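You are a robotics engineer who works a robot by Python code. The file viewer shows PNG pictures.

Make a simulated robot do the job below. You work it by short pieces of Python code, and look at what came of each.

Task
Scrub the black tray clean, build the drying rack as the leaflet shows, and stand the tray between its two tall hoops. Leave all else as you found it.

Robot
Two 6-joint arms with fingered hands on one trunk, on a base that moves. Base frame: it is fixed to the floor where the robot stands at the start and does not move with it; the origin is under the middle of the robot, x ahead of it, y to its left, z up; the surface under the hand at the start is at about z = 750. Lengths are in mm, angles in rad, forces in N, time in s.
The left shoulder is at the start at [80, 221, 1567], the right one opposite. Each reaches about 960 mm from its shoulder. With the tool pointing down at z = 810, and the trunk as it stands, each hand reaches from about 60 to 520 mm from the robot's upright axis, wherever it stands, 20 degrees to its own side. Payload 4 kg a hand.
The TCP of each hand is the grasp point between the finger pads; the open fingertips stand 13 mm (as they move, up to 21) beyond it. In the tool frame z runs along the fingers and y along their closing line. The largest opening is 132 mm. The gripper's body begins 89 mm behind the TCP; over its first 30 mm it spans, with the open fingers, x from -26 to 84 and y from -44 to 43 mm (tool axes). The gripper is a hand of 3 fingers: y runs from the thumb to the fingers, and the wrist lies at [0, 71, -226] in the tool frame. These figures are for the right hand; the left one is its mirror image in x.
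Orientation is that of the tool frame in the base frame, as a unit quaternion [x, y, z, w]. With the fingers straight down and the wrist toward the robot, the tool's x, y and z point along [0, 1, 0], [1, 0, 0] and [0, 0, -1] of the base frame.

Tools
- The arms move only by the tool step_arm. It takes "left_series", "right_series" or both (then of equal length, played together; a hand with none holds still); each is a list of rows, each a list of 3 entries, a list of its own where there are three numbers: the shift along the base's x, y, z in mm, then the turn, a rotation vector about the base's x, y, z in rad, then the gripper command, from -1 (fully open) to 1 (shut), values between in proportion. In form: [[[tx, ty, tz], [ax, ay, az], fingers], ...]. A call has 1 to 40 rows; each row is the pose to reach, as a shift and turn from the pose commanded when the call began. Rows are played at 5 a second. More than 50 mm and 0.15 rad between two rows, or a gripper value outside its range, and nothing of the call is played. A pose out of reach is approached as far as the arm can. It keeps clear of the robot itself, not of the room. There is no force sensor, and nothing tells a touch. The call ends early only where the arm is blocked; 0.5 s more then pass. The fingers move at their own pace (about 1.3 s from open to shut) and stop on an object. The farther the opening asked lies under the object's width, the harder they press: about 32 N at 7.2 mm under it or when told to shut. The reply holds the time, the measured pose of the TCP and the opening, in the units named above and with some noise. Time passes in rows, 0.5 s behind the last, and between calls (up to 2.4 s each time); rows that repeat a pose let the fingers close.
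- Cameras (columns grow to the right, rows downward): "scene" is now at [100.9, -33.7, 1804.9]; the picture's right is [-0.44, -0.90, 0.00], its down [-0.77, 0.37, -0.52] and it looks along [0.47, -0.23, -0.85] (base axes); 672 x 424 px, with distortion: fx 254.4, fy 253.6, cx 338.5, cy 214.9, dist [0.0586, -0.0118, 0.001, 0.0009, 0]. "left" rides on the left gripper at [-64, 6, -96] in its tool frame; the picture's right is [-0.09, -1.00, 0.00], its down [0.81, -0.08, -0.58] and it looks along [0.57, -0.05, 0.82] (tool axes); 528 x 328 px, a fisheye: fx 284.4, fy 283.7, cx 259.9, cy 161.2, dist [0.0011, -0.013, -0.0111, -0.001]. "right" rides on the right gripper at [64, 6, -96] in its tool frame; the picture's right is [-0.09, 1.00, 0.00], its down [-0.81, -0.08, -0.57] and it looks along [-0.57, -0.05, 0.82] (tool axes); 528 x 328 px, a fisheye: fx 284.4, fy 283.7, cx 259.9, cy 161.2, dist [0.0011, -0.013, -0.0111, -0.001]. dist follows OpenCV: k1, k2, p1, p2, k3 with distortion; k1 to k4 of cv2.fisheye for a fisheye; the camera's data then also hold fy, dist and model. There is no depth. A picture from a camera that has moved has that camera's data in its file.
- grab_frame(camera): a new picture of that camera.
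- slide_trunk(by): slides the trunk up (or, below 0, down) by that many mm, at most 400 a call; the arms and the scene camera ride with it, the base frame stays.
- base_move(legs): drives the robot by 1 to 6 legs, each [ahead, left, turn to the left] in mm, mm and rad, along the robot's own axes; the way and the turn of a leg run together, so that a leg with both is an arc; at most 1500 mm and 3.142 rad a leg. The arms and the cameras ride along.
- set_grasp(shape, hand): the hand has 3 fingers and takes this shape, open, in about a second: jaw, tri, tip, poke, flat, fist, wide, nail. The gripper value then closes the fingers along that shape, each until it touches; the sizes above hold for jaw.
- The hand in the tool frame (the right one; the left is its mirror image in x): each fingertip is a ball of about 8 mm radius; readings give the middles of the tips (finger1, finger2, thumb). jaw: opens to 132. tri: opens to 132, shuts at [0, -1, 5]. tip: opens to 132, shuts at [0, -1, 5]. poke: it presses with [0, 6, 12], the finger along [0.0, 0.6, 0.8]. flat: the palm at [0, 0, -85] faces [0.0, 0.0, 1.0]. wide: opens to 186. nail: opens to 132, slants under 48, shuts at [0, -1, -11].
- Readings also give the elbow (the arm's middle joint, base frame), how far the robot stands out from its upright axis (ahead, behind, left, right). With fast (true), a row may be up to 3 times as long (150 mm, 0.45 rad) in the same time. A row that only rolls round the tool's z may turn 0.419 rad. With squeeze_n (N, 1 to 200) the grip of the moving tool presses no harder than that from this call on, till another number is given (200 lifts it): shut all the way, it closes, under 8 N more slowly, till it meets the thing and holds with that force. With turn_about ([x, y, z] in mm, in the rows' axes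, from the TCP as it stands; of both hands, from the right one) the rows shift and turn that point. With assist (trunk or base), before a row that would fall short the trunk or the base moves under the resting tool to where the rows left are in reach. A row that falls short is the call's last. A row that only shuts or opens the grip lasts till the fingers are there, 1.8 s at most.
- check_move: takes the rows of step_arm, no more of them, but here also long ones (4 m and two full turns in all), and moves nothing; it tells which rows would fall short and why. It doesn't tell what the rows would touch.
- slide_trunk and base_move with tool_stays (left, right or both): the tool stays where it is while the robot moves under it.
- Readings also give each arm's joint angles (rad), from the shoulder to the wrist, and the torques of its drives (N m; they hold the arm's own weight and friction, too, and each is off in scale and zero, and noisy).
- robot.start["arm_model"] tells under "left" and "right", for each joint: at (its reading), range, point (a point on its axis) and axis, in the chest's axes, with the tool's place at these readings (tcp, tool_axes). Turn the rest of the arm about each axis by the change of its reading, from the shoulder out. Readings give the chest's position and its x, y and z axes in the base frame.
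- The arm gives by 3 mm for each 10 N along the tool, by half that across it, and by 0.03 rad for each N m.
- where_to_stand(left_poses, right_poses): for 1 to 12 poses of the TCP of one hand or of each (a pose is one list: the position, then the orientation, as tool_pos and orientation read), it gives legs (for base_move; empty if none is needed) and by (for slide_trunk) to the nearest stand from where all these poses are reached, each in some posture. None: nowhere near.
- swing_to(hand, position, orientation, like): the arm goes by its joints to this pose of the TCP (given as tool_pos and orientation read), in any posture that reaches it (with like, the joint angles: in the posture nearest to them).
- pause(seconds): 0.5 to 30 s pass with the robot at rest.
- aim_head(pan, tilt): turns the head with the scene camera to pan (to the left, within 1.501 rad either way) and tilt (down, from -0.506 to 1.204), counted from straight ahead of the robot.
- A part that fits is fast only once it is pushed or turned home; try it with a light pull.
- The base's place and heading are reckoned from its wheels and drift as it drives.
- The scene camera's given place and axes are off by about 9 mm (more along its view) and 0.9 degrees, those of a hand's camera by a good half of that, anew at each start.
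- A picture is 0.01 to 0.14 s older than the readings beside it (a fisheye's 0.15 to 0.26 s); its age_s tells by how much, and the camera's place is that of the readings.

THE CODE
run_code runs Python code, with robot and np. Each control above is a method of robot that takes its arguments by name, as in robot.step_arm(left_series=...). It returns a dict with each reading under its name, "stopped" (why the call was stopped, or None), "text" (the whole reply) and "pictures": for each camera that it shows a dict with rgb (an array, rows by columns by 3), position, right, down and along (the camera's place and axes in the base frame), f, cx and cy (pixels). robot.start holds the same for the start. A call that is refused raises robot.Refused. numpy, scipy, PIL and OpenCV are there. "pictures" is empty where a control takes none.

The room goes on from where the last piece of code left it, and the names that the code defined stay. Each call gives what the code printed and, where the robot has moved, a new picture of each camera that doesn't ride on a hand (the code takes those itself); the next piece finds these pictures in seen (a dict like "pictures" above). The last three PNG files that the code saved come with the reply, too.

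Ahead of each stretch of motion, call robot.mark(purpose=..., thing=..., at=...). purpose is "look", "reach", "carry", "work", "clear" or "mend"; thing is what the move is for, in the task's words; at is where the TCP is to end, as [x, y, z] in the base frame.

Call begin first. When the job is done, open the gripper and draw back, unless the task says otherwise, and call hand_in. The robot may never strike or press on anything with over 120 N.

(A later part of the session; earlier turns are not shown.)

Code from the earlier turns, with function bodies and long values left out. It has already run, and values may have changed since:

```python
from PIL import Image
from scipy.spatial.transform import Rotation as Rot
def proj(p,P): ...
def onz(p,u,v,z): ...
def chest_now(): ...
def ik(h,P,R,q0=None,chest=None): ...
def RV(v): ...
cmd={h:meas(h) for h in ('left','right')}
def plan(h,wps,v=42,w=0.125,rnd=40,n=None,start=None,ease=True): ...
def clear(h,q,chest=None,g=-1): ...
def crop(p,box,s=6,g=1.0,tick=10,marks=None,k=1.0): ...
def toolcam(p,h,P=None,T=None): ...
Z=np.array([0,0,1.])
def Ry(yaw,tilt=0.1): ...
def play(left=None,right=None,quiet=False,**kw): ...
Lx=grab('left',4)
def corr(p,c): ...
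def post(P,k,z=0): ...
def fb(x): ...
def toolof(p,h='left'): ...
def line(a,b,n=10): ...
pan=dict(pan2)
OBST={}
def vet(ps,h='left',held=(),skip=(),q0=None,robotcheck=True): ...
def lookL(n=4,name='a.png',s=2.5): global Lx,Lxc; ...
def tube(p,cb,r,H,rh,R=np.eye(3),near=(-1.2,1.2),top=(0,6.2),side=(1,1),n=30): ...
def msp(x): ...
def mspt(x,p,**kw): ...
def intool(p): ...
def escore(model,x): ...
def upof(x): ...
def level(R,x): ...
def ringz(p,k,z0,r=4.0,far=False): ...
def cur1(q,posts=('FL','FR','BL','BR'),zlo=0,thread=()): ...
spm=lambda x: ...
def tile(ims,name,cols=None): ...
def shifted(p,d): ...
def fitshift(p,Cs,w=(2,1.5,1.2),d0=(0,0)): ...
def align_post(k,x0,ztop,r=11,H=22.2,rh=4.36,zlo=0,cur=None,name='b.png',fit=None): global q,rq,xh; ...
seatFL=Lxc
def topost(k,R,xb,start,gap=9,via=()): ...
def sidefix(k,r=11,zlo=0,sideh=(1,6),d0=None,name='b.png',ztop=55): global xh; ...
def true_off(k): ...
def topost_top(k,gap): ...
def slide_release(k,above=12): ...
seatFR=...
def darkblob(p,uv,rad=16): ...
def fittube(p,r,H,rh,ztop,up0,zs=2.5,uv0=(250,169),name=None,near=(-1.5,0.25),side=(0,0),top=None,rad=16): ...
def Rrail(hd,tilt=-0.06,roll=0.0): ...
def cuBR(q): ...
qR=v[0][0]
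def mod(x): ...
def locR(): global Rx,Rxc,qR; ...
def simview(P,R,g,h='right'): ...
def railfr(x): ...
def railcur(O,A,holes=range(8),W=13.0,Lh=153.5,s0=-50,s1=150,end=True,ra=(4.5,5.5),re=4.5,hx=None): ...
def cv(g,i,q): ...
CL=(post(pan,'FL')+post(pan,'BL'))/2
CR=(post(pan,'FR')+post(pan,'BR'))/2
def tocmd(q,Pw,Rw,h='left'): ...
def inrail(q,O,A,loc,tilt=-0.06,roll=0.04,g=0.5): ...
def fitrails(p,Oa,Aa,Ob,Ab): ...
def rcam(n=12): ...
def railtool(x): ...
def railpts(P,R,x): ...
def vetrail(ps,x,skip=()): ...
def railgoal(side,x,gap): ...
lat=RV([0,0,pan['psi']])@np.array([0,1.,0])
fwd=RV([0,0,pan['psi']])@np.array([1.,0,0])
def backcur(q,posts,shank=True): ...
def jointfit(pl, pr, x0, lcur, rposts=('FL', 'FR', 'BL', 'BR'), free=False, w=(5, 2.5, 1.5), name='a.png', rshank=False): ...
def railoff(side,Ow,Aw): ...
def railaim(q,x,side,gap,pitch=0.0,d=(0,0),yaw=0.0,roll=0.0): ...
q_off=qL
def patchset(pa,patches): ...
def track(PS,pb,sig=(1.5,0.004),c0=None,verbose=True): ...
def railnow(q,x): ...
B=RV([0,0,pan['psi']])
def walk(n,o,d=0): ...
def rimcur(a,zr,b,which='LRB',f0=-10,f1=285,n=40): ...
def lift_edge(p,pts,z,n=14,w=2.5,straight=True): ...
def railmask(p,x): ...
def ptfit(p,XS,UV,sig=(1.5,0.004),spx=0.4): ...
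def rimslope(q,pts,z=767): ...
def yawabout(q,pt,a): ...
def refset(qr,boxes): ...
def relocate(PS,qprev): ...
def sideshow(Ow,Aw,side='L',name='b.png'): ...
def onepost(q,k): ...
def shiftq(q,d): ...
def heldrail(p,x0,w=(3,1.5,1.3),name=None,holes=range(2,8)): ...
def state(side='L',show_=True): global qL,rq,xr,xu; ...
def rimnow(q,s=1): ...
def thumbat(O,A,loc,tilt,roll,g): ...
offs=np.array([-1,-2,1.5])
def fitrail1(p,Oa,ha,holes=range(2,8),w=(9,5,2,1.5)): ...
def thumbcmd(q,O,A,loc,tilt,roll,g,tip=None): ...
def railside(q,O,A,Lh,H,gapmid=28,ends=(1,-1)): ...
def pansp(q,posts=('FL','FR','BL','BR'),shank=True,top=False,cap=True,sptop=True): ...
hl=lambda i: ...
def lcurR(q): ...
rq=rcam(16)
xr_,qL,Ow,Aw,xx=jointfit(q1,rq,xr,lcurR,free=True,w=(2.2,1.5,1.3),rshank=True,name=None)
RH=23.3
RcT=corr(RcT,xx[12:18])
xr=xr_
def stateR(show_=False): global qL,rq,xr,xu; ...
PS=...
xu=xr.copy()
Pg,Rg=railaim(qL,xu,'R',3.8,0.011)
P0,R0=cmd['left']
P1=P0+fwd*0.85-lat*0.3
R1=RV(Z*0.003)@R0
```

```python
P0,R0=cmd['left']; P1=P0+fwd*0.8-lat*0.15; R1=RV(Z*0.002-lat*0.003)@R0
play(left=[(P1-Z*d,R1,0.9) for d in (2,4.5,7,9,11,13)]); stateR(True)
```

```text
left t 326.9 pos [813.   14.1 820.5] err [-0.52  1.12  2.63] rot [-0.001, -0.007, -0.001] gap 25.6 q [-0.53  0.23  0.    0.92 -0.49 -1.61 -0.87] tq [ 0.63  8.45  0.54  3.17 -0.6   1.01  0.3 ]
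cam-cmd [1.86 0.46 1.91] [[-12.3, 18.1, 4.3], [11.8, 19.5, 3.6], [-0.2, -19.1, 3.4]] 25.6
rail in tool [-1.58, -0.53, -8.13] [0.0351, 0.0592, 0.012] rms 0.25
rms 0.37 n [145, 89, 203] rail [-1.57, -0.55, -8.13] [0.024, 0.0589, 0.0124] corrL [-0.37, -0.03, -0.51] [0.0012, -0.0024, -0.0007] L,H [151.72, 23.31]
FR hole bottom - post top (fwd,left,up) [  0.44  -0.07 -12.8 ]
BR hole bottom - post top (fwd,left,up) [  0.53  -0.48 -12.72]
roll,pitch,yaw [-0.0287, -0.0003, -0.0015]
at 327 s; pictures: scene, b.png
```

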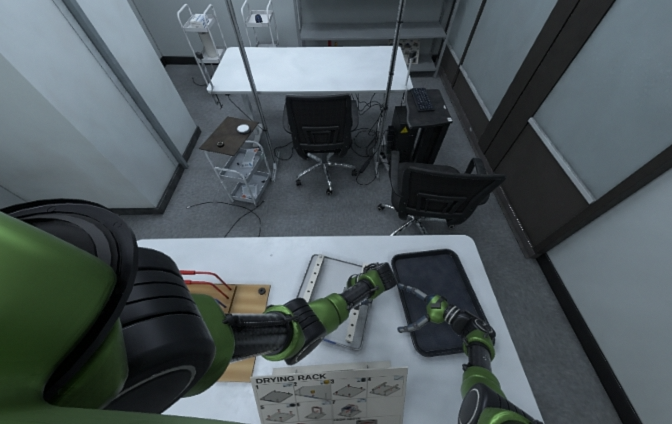

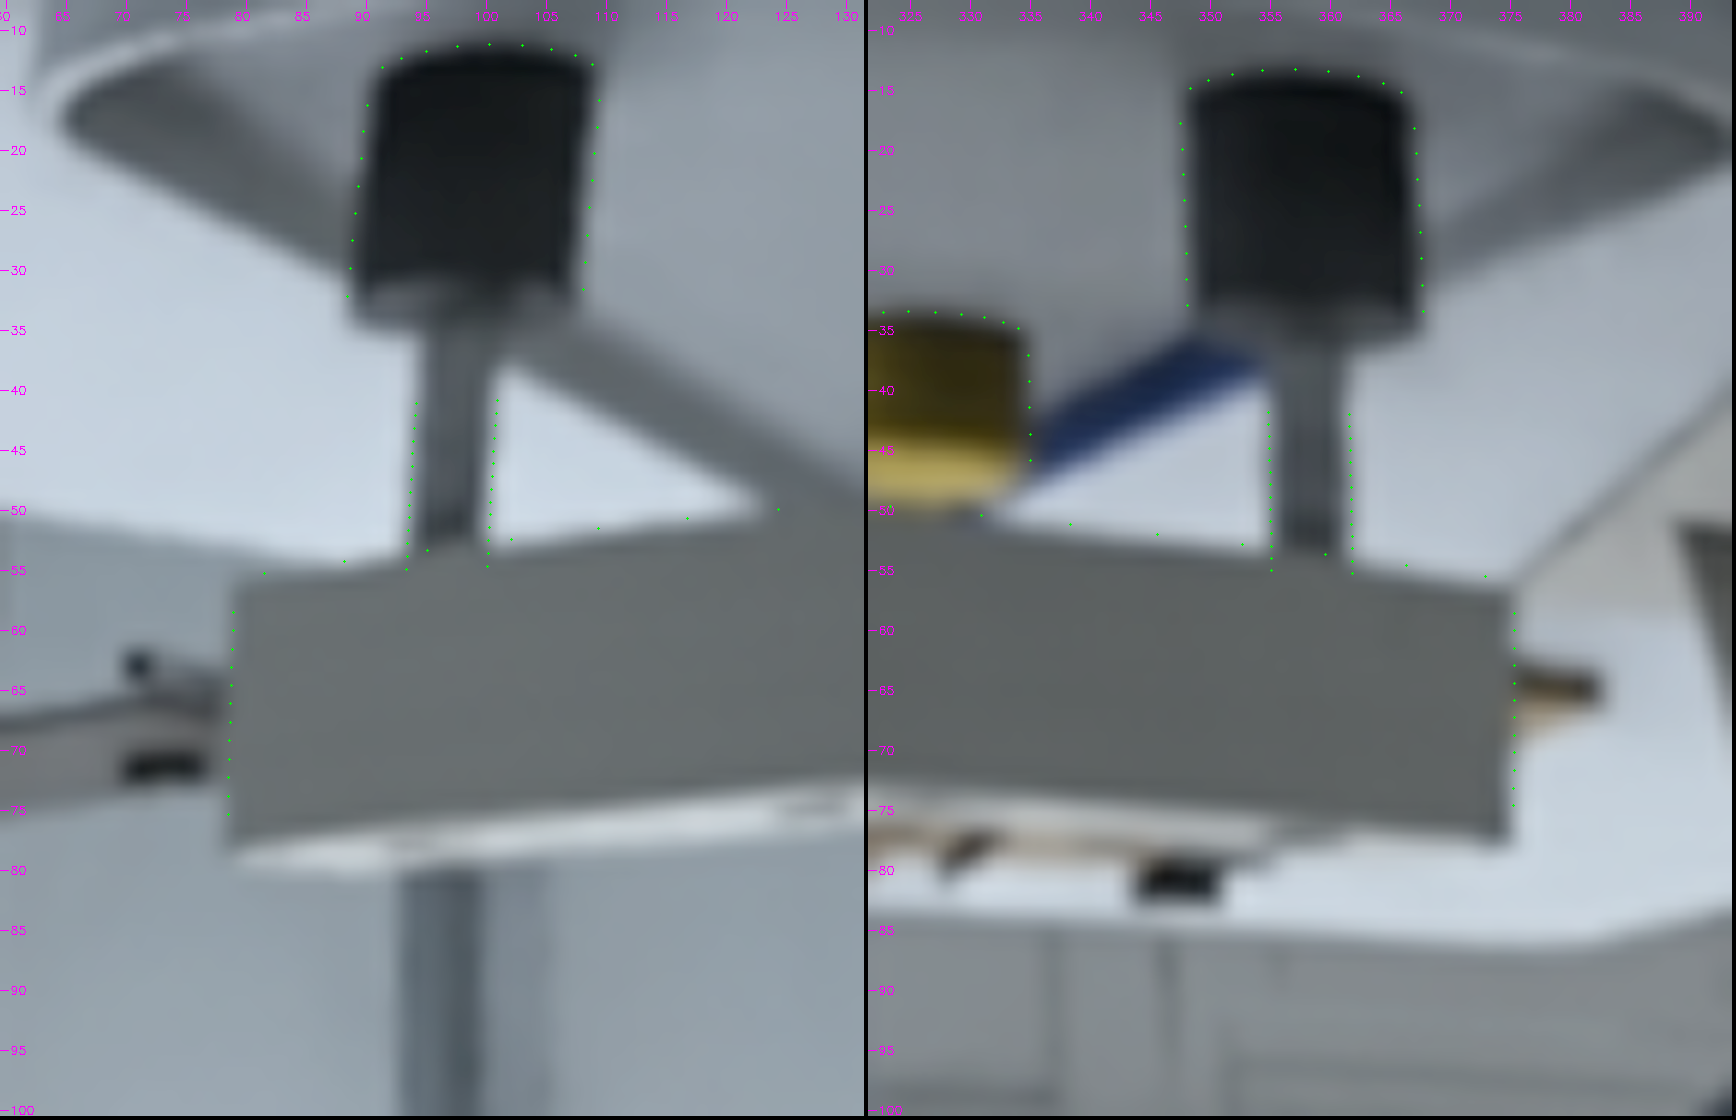

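```python
P0,R0=cmd['left']
play(left=[(P0+Z*4.0-fwd*0.3,R0,0.9),(P0+Z*4.0-fwd*0.9+lat*0.3,R0,0.9)]); stateR(False)
```

```text
left t 327.5 pos [811.7  15.  820.5] err [-1.    1.55 -1.37] rot [-0.0, -0.005, -0.001] gap 25.8 q [-0.54  0.22  0.    0.93 -0.49 -1.61 -0.88] tq [-0.02  9.83  0.63  5.08 -0.95  0.34  0.19]
cam-cmd [ 2.53  1.04 -1.23] [[-12.3, 18.1, 4.3], [11.8, 19.5, 3.6], [-0.2, -19.1, 3.4]] 25.8
rail in tool [-1.61, -0.71, -7.79] [0.0313, 0.0605, 0.0126] rms 0.25
rms 0.37 n [145, 91, 204] rail [-1.59, -0.72, -7.77] [0.0214, 0.0603, 0.0131] corrL [-0.09, -0.1, -0.47] [0.0014, -0.0016, -0.0001] L,H [151.72, 23.3]
FR hole bottom - post top (fwd,left,up) [  0.32   0.22 -12.73]
BR hole bottom - post top (fwd,left,up) [  0.41  -0.49 -12.63]
roll,pitch,yaw [-0.0319, -0.0004, -0.0026]
at 328 s; pictures: scene
```

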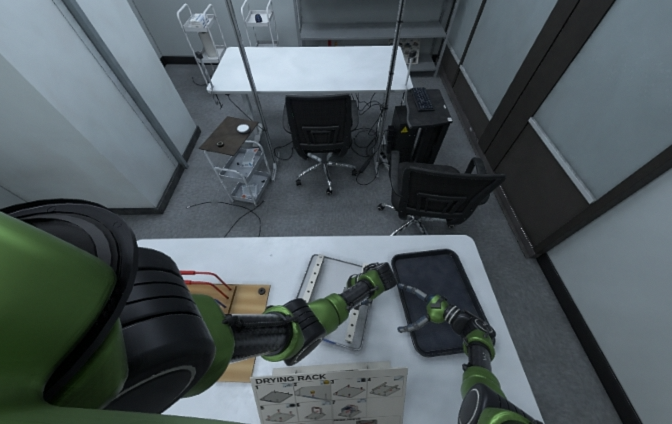

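```python
P0,R0=cmd['left']; R1=RV(fwd*0.016+Z*0.002)@R0; P1=P0-lat*0.25
play(left=[(P1-fwd*0.6,R1,0.9),(P1-fwd*1.2,R1,0.9)]); stateR(False)
```

```text
left t 328.1 pos [811.3  14.9 820.5] err [-0.17  1.47 -1.37] rot [-0.008, -0.003, -0.005] gap 25.8 q [-0.54  0.22  0.    0.93 -0.5  -1.62 -0.87] tq [-0.78  8.55  0.62  3.64 -0.18 -0.32 -0.08]
cam-cmd [ 2.35  0.63 -0.98] [[-12.3, 18.1, 4.3], [11.8, 19.5, 3.6], [-0.2, -19.1, 3.4]] 25.8
rail in tool [-1.39, -0.79, -7.71] [0.0266, 0.0589, 0.0133] rms 0.25
rms 0.38 n [145, 91, 203] rail [-1.38, -0.8, -7.7] [0.0165, 0.0587, 0.0137] corrL [-0.16, -0.0, -0.4] [0.0009, -0.0016, -0.0004] L,H [151.73, 23.3]
FR hole bottom - post top (fwd,left,up) [  0.37   0.06 -12.78]
BR hole bottom - post top (fwd,left,up) [  0.46  -0.65 -12.69]
roll,pitch,yaw [-0.0367, -0.0003, -0.0026]
at 328 s; pictures: scene
```

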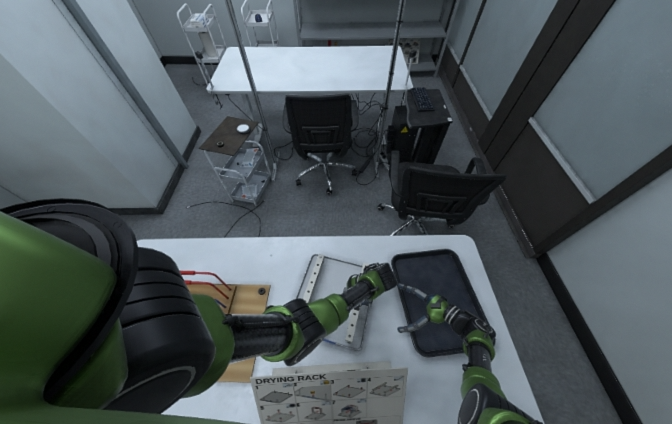

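```python
P0,R0=cmd['left']
play(left=[(P0+Z*3.0+fwd*0.6,R0,0.9)]); stateR(False)
```

```text
left t 328.6 pos [812.   13.1 822.5] err [-0.06 -0.22 -2.37] rot [-0.008, -0.001, -0.005] gap 25.7 q [-0.54  0.22  0.    0.94 -0.5  -1.62 -0.87] tq [-0.09  8.35  0.51  4.41 -0.28 -0.7  -0.19]
cam-cmd [ 0.17  1.98 -2.55] [[-12.3, 18.1, 4.3], [11.8, 19.5, 3.6], [-0.2, -19.1, 3.4]] 25.7
rail in tool [-1.13, -0.9, -7.45] [0.0197, 0.0448, 0.012] rms 0.25
rms 0.36 n [146, 93, 198] rail [-1.13, -0.9, -7.45] [0.0131, 0.0448, 0.0123] corrL [-0.34, -0.17, -0.6] [0.0013, -0.0028, -0.0001] L,H [151.71, 23.3]
FR hole bottom - post top (fwd,left,up) [ -0.58   0.05 -10.95]
BR hole bottom - post top (fwd,left,up) [ -0.52  -0.54 -15.3 ]
roll,pitch,yaw [-0.0316, 0.0159, -0.0019]
at 329 s; pictures: scene
```

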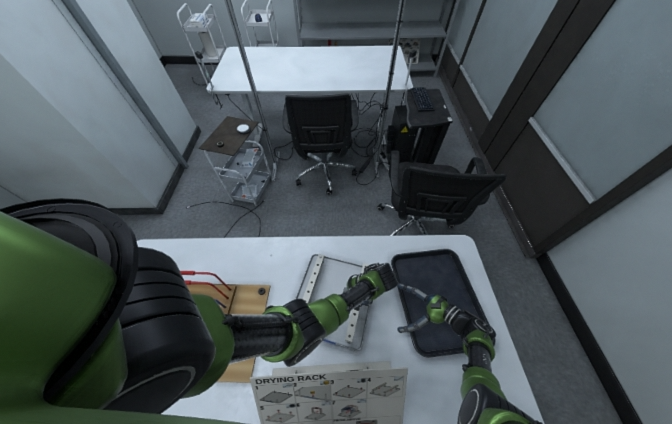

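```python
P0,R0=cmd['left']; R1=RV(fwd*0.01)@R0; P1=P0+fwd*0.7+lat*0.2
play(left=[(P1-Z*d,R1,0.9) for d in (0.5,2,3.5,5.5)]); stateR(False)
```

```text
left t 329.8 pos [811.2  14.4 818.6] err [-1.59  1.02 -0.77] rot [-0.004, -0.004, -0.003] gap 25.1 q [-0.55  0.23  0.    0.9  -0.5  -1.61 -0.85] tq [ 0.34  9.08  0.62  3.99 -0.58 -0.47 -0.04]
cam-cmd [ 0.17  1.42 -2.03] [[-11.3, 19.4, 3.8], [12.4, 18.7, 5.4], [-0.2, -19.1, 3.4]] 25.1
rail in tool [-1.03, -0.38, -7.3] [0.0367, 0.038, 0.0144] rms 0.26
rms 0.43 n [156, 94, 189] rail [-1.02, -0.38, -7.27] [0.0237, 0.0385, 0.0148] corrL [-0.36, 0.21, -0.49] [-0.0004, -0.0035, -0.0003] L,H [151.72, 23.28]
FR hole bottom - post top (fwd,left,up) [ -0.44   0.76 -12.84]
BR hole bottom - post top (fwd,left,up) [ -0.39  -0.38 -17.59]
roll,pitch,yaw [-0.0105, 0.0173, -0.0041]
at 330 s; pictures: scene
```

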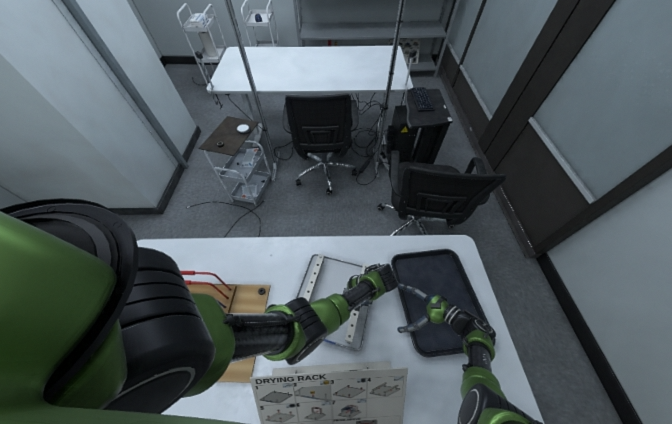

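```python
P0,R0=cmd['left']
play(left=[(P0-lat*0.5*t+fwd*0.4*t+Z*0.5,RV(Z*0.007*t)@R0,0.9) for t in (0.5,1.0)]); stateR(False)
```

```text
left t 330.4 pos [811.6  14.  818.3] err [-1.48  1.19 -1.57] rot [-0.002, -0.006, -0.002] gap 24.9 q [-0.55  0.24  0.    0.89 -0.5  -1.61 -0.85] tq [ 0.38  9.64  0.59  4.28 -0.42 -0.5  -0.01]
cam-cmd [ 0.59  2.75 -1.96] [[-11.3, 19.4, 3.8], [12.4, 18.7, 5.4], [-0.2, -19.1, 3.4]] 24.9
rail in tool [-0.99, -0.37, -7.26] [0.0374, 0.0315, 0.015] rms 0.26
rms 0.32 n [158, 93, 177] rail [-1.0, -0.38, -7.29] [0.0273, 0.0311, 0.0151] corrL [-0.35, 0.02, -0.39] [0.0006, -0.0021, -0.0005] L,H [151.7, 23.29]
FR hole bottom - post top (fwd,left,up) [ -0.63   0.82 -12.46]
BR hole bottom - post top (fwd,left,up) [ -0.63  -0.35 -19.69]
roll,pitch,yaw [-0.0067, 0.0263, -0.0042]
at 330 s; pictures: scene
```

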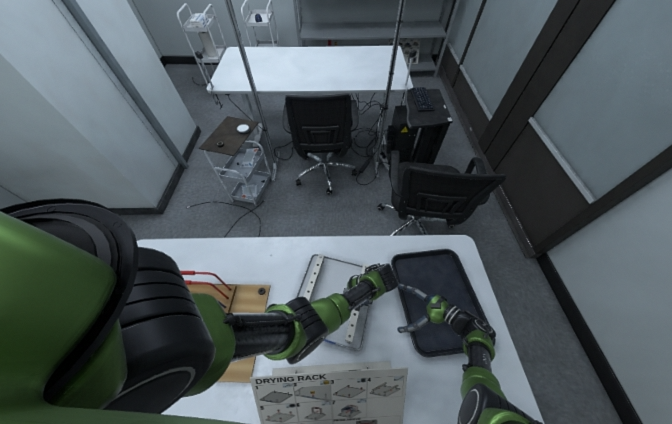

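```python
P0,R0=cmd['left']
play(left=[(P0-lat*1.0*t+fwd*0.7*t+Z*1.0,RV(Z*0.012*t)@R0,0.9) for t in (0.33,0.66,1.0)]); stateR(False)
```

```text
left t 331.1 pos [812.1  14.4 819.1] err [-1.48  2.71 -1.77] rot [-0.001, -0.002, -0.006] gap 24.9 q [-0.55  0.25  0.    0.89 -0.49 -1.62 -0.84] tq [ 0.26 11.3   0.57  5.05 -0.59 -0.02  0.13]
cam-cmd [ 0.42  2.56 -2.  ] [[-11.8, 18.1, 3.3], [12.4, 18.7, 5.4], [-0.2, -19.1, 3.4]] 24.9
rail in tool [-1.12, -0.45, -7.16] [0.0424, 0.0333, 0.0249] rms 0.24
rms 0.31 n [158, 95, 178] rail [-1.12, -0.46, -7.16] [0.032, 0.033, 0.0252] corrL [-0.14, -0.04, -0.39] [0.0007, -0.0019, 0.0001] L,H [151.71, 23.3]
FR hole bottom - post top (fwd,left,up) [ -0.17  -0.32 -11.94]
BR hole bottom - post top (fwd,left,up) [ -0.18  -0.43 -19.54]
roll,pitch,yaw [-0.0003, 0.0277, -0.0004]
at 331 s; pictures: scene
```

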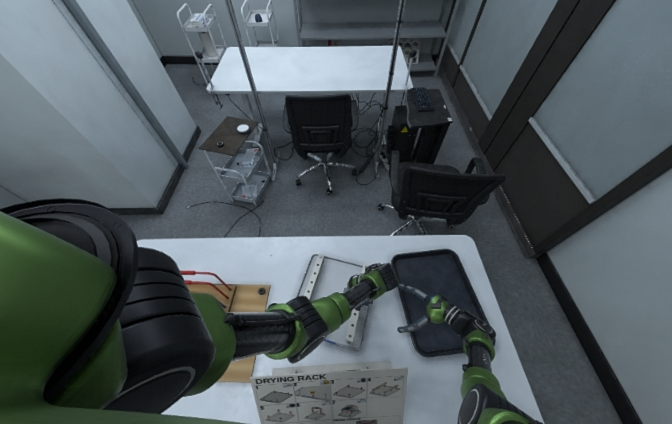

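```python
P0,R0=cmd['left']; R1=RV(lat*-0.018)@R0; P1=P0-Z*2.0
play(left=[(P1,R1,0.9)]+[(P1+lat*1.1*t,RV(Z*-0.014*t)@R1,0.9) for t in (0.33,0.66,1.0)]); stateR(False)
```

```text
left t 332.0 pos [811.8  14.3 816.3] err [-1.99  1.53 -2.57] rot [0.001, -0.002, 0.004] gap 25.1 q [-0.55  0.24  0.    0.89 -0.5  -1.61 -0.83] tq [ 0.51 10.76  0.62  5.57 -1.45  0.24  0.22]
cam-cmd [ 0.61  1.47 -3.11] [[-11.7, 18.3, 4.6], [12.4, 18.7, 5.4], [-0.2, -19.1, 3.4]] 25.1
rail in tool [-1.2, -0.44, -7.39] [0.0435, 0.0208, 0.0287] rms 0.25
rms 0.34 n [170, 93, 177] rail [-1.21, -0.44, -7.41] [0.0343, 0.0203, 0.0287] corrL [0.22, -0.28, -0.41] [0.0011, -0.0014, 0.0015] L,H [151.72, 23.3]
FR hole bottom - post top (fwd,left,up) [ -0.16  -0.11 -12.58]
BR hole bottom - post top (fwd,left,up) [ -0.17  -0.38 -19.84]
roll,pitch,yaw [-0.0002, 0.0264, -0.001]
at 332 s; pictures: scene
```

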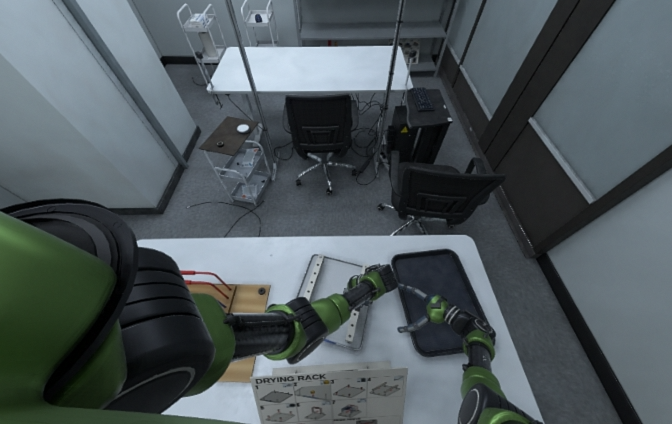

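```python
P0,R0=cmd['left']
play(left=[(P0-fwd*2.0*t+lat*0.3*t,RV(Z*-0.005*t)@R0,0.9) for t in (0.33,0.66,1.0)]); stateR(False)
```

```text
left t 333.5 pos [811.6  15.9 816.6] err [-0.28  2.45 -2.27] rot [-0.002, -0.002, -0.001] gap 25.0 q [-0.55  0.23  0.    0.91 -0.51 -1.61 -0.84] tq [ 1.21  7.14  0.54  3.63 -0.99 -1.11 -0.19]
cam-cmd [ 1.58  0.27 -0.96] [[-11.7, 18.3, 4.6], [12.4, 18.7, 5.4], [-0.2, -19.1, 3.4]] 25.0
rail in tool [-0.94, -0.36, -7.17] [0.0357, 0.0305, 0.0151] rms 0.25
rms 0.4 n [159, 93, 173] rail [-0.95, -0.36, -7.19] [0.0271, 0.0301, 0.0151] corrL [-0.42, -0.0, -0.39] [0.001, -0.002, -0.0007] L,H [151.71, 23.3]
FR hole bottom - post top (fwd,left,up) [ -0.66   0.57 -15.45]
BR hole bottom - post top (fwd,left,up) [ -0.6   -0.29 -18.87]
roll,pitch,yaw [-0.0042, 0.0124, -0.0031]
at 334 s; pictures: scene
```

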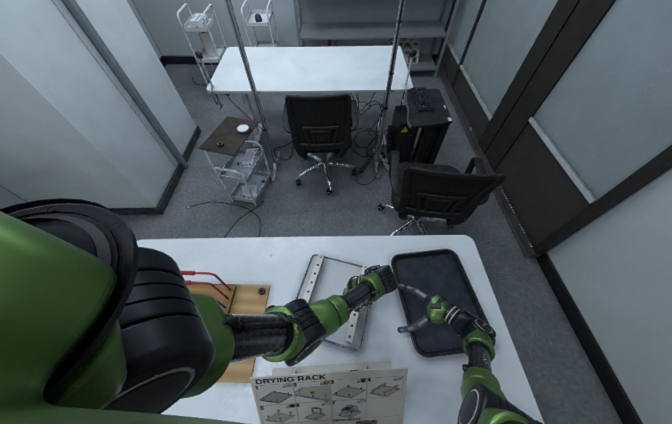

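```python
P0,R0=cmd['left']; P1=P0+fwd*1.4-lat*0.5; R1=RV(lat*-0.006+Z*0.004)@R0
play(left=[(P1-Z*d,R1,0.9) for d in (3,8,13,17,20,22)])
lookL(8); xr,_=heldrail(Lx,xr,w=(4,2,1.3)); RFREE=False
OR=CR+Z*(22+RH); OL=CL+Z*(22+RH); rq=sideshow(OR,B,side='R')
```

```text
left t 335.1 pos [811.2  14.4 796.8] err [-1.96  1.71 -0.07] rot [-0.001, -0.006, -0.001] gap 25.1 q [-0.55  0.28  0.    0.76 -0.51 -1.52 -0.78] tq [ 0.69  8.76  0.54  3.14 -0.61  0.    0.09]
cam-cmd [ 1.24  2.85 -1.07] [[-11.7, 18.3, 4.6], [12.4, 18.7, 5.4], [-0.2, -19.1, 3.4]] 25.1
rail in tool [-1.07, -0.4, -7.42] [0.0262, 0.035, 0.022] rms 0.22
at 335 s; pictures: scene, a.png, b.png
```

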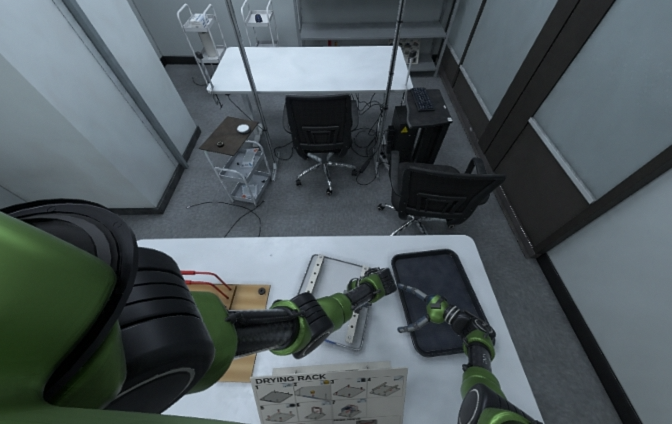

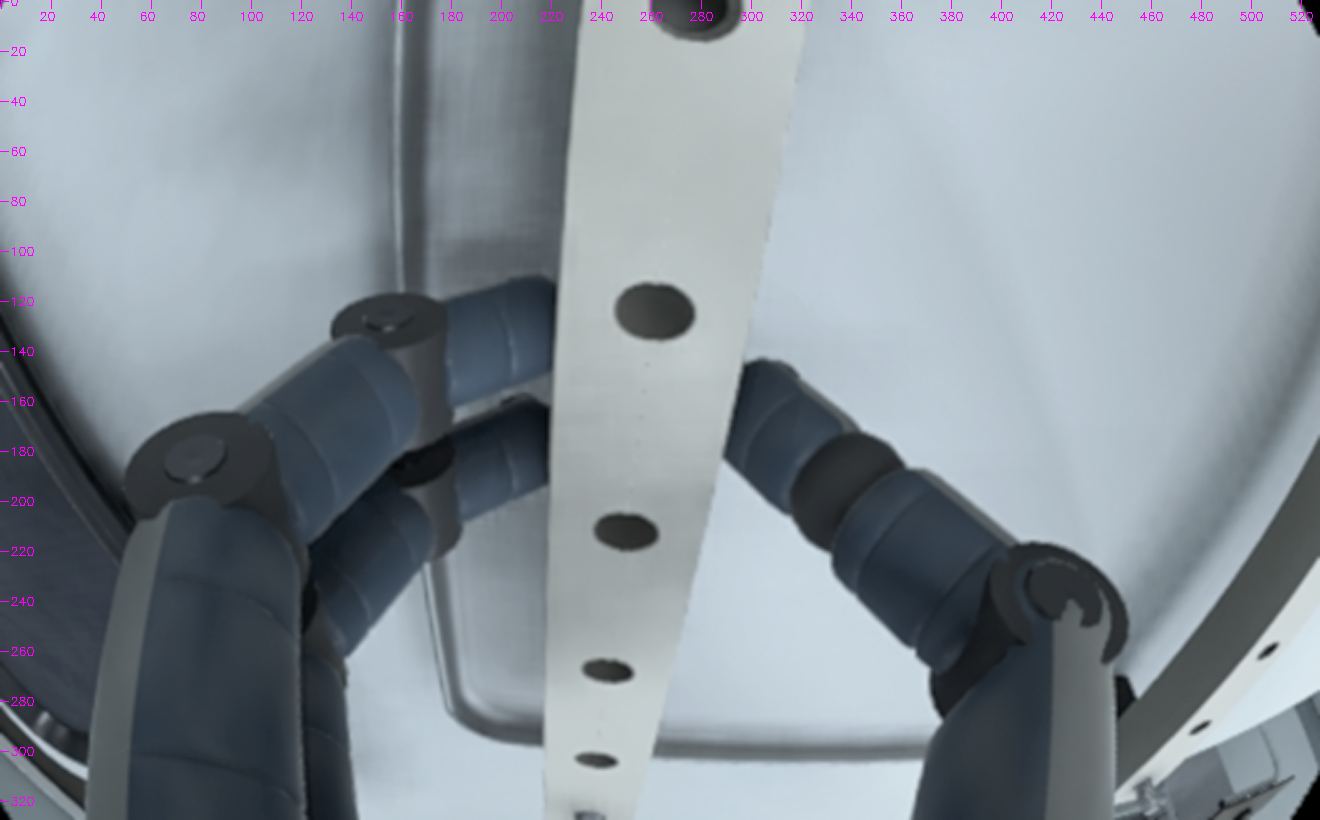

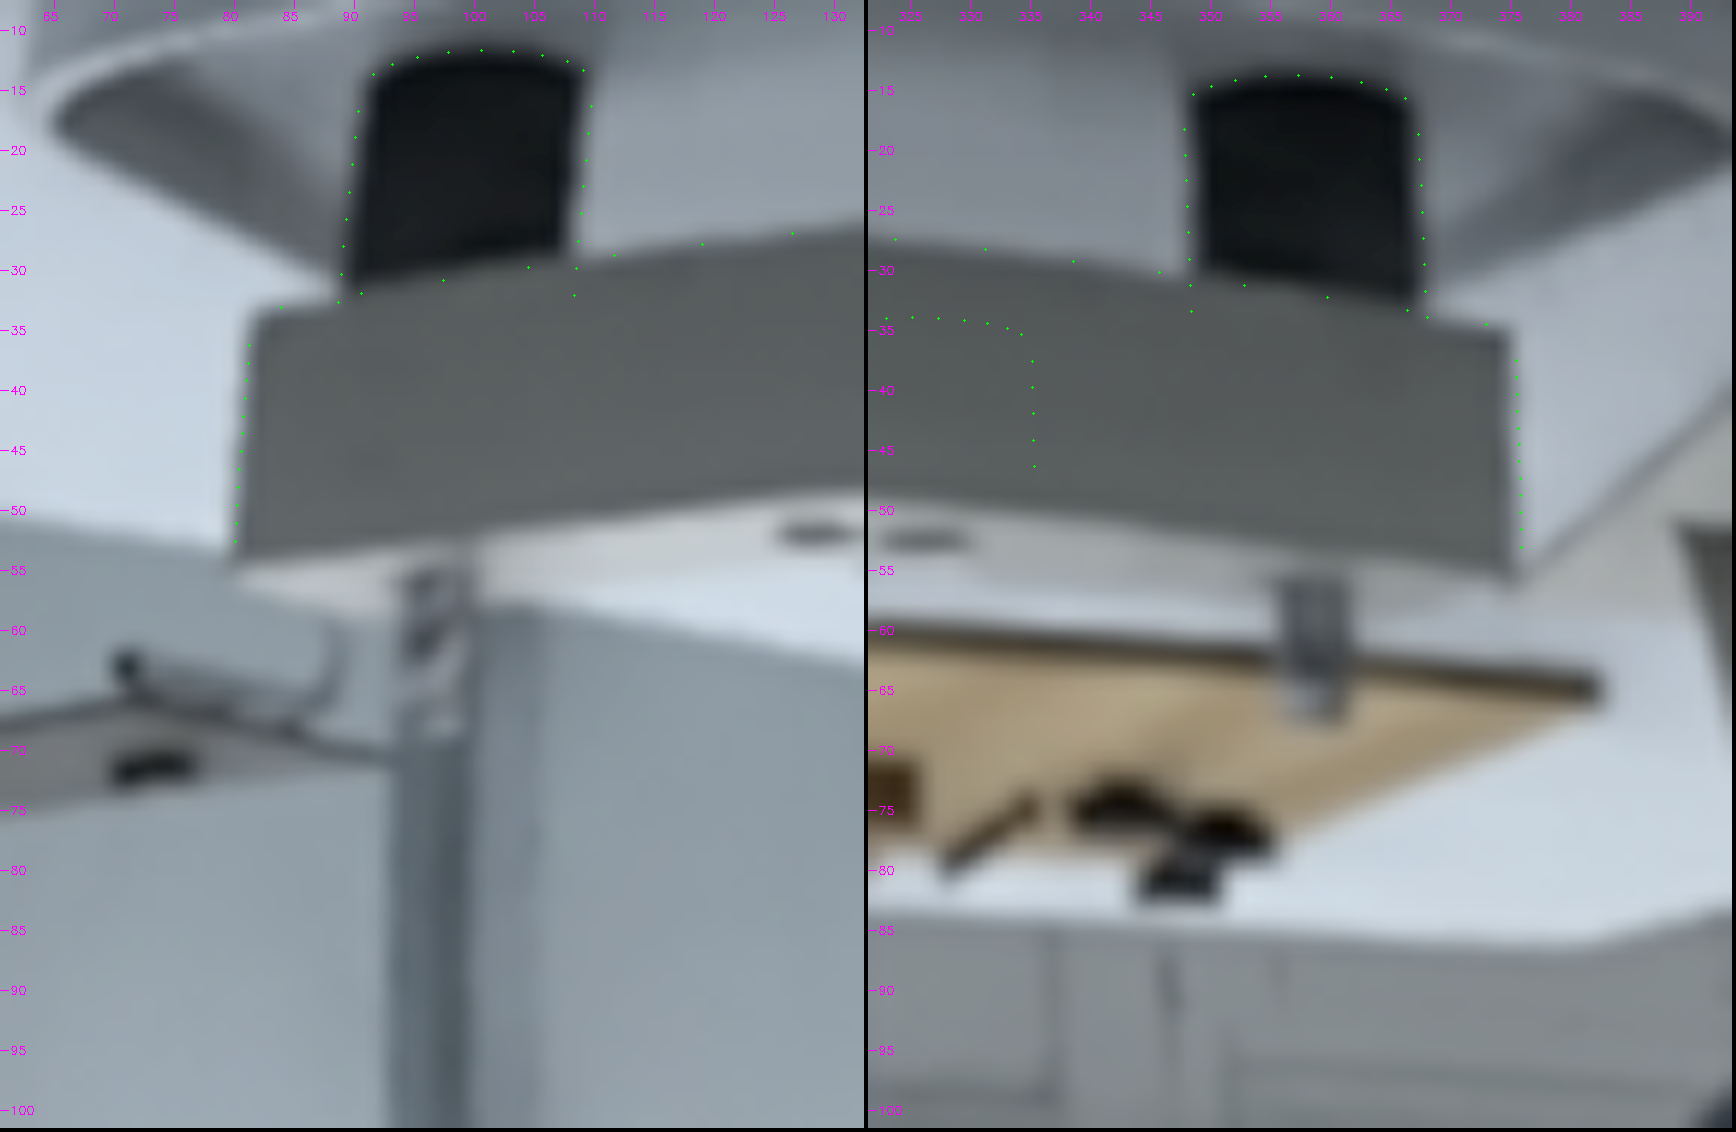

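```python
OBST['railR']=np.vstack([line(post(pan,'FR',z)-fwd*14+lat*l,post(pan,'BR',z)+fwd*14+lat*l,40) for z in (26,42) for l in (-9,9)])
ims=[crop(seatFR,(225,160,280,225),12,1,10),crop(seatFL,(210,170,265,235),12,1,10),crop(qR,(225,95,275,150),12,1,10)]
tile(ims,'a.png',3)
```

```text
at 335 s; pictures: a.png
```

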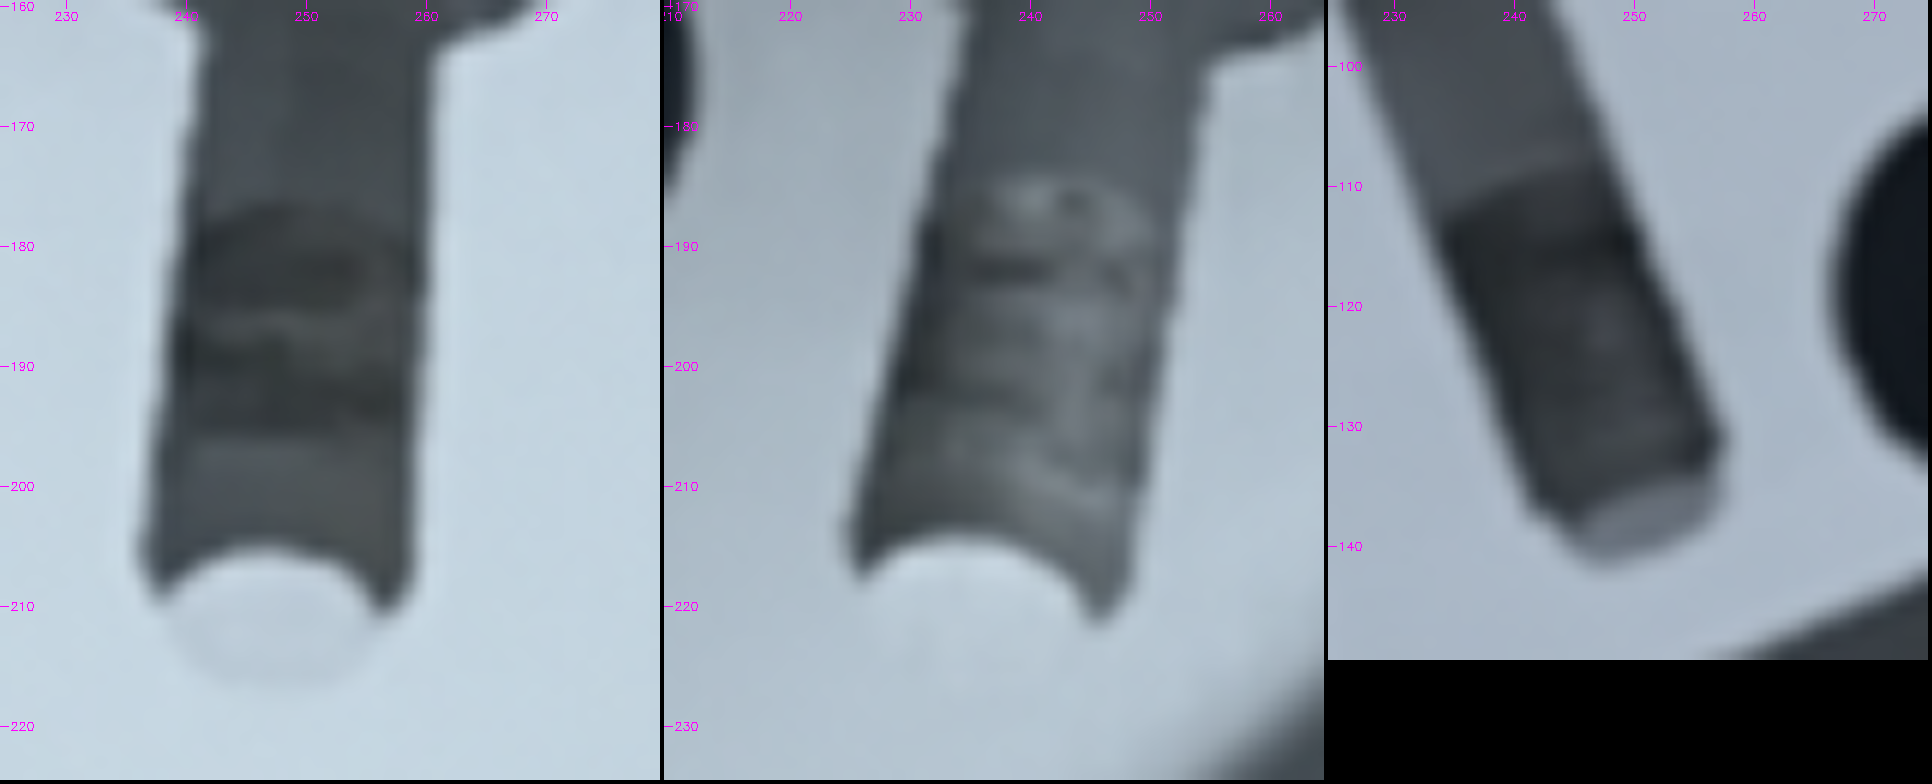

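```python
def sweep(h,P,q0,yaw0,chest=None,tilt=0.0,step=0.15,minleaf=15):
    out={}
    for sg in (1,-1):
        q=np.array(q0,float); y=yaw0
        for i in range(45):
            R=Ry(y,tilt); qn,e=ik(h,P,R,q,chest); lf=clear(h,qn,chest,0.6)['leaf']
            if e>0.3 or qn[3]<0.25 or lf<minleaf or (i>0 and np.abs(qn-q).max()>0.5): why='reach' if (e>0.3 and qn[3]<0.3) or qn[3]<0.25 else 'q%s'%np.round(qn[4:],2) if e>0.3 else 'leaf' if lf<minleaf else 'jump'; break
            q=qn; out[round(y,2)]=(q,lf); y+=sg*step
        else: why='ok'
        out['why%d'%sg]=why
    ys=[k for k in out if not isinstance(k,str)]
    return (min(ys),max(ys),out['why-1'],out['why1']) if ys else (None,out['why1'])
c0,C0=chest_now(); print(c0)
for dzc in (0,-50):
  ch=(c0+Z*dzc,C0)
  for k in ('FL','BL','FR','BR'):
    P=post(pan,k,60)
    print(dzc,k,'L',[sweep('left',P,[0,0.1,0,1.0,-0.7,-1.3,-1.2],y0,ch) for y0 in ((-0.3,) if k[1]=='L' else (-1.5,0.3))],'R',[sweep('right',P,[-0.3,0.1,0,1.0,0.3,-1.3,0],y0,ch) for y0 in (1.5,2.6,3.5)] )
```

```text
[ 390.3   55.8 1579.9]
0 FL L [(-1.5, 4.5, 'q[-0.13 -0.38 -2.99]', 'q[ 0.13 -0.38  2.99]')] R [(None, 'reach'), (None, 'reach'), (None, 'reach')]
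0 BL L [(-1.65, -0.15, 'q[-0.18 -0.44 -2.99]', 'reach')] R [(None, 'reach'), (None, 'reach'), (None, 'reach')]
0 FR L [(None, 'leaf'), (-0.3, 3.6, 'leaf', 'q[ 0.12 -0.45  2.99]')] R [(-0.3, 3.75, 'leaf', 'leaf'), (-0.25, 3.65, 'leaf', 'leaf'), (-0.25, 3.65, 'leaf', 'leaf')]
0 BR L [(-1.95, -0.9, 'q[-0.12 -0.41 -2.99]', 'reach'), (None, 'reach')] R [(None, 'reach'), (None, 'reach'), (None, 'reach')]
-50 FL L [(-1.5, 0.9, 'q[-0.12 -0.51 -2.99]', 'q[-0.23 -2.   -0.36]')] R [(None, 'reach'), (None, 'reach'), (None, 'reach')]
-50 BL L [(-1.5, 0.9, 'q[-0.1  -0.64 -2.99]', 'reach')] R [(None, 'reach'), (None, 'reach'), (None, 'reach')]
-50 FR L [(None, 'leaf'), (None, 'q[-0.19 -2.   -0.29]')] R [(0.3, 1.8, 'leaf', 'q[ 0.17 -2.    0.27]'), (2.6, 3.35, 'q[-0.12 -2.   -0.18]', 'leaf'), (None, 'leaf')]
-50 BR L [(-1.95, -0.15, 'q[-0.12 -0.61 -2.99]', 'reach'), (None, 'reach')] R [(None, 'reach'), (None, 'reach'), (None, 'reach')]
at 335 s; pictures: none, as the robot has not moved
```

```python
KA=onz(q_off,483.9,62,773.5); print(KA)
P0,R0=cmd['left']; Rk=Ry(0.6,0.0); Pk=np.r_[KA[:2],773.5+32]+offs
ps=[(P0+Z*2,R0,0.6),(P0+Z*3,R0,0.35)]+plan('left',[(P0+Z*55,R0),(np.array([835,210,868.]),Ry(0.2,-0.02)),(Pk+np.array([0,-20,22]),Rk),(Pk,Rk)],start=(P0+Z*3,R0,0.35))
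if vet(ps,skip=('railR',)):
    robot.mark(purpose='clear',thing='second white rail',at=[float(v) for v in P0+Z*55]); play(left=ps[:2],quiet=True)
    robot.mark(purpose='reach',thing='first knob',at=[float(v) for v in Pk-Z*32]); play(left=ps[2:])
    lookL(12,name=None); u,v=proj(Lxc,KA)[0]
    tile([crop(Lx,(0,0,528,328),2,.9,20),crop(Lx,(u-45,v-50,u+45,v+40),10,.55,10)],'a.png',2)
    rq=rcam(); Image.fromarray(crop(rq,(60,0,400,140),5.8,.75,20)).save('b.png')
```

```text
[827.72 414.97 773.5 ]
left rows 15 worst err 0.0 max jump 0.21 end [ 0.56  0.07  0.    1.08 -0.67 -1.43 -1.07] min [-0.55 -0.06  0.    0.75 -0.67 -1.75 -1.08] max [ 0.56  0.29  0.    1.39 -0.51 -1.43 -0.79]
  leaf 95 arms 85 {} every row is in reach
left t 340.0 pos [826.8 414.6 804.7] err [ 0.08  1.63 -2.3 ] rot [-0.001, -0.004, 0.001] gap 43.4 q [ 0.56  0.06  0.    1.08 -0.67 -1.42 -1.07] tq [-0.51  7.08  0.57  4.13 -0.62 -0.12 -0.03]
cam-cmd [ 1.27  1.81 -3.77] [[-11.8, 28.7, 4.5], [11.8, 28.9, 4.8], [-1.1, -29.7, 4.7]] 43.4
at 340 s; pictures: scene, a.png, b.png
```

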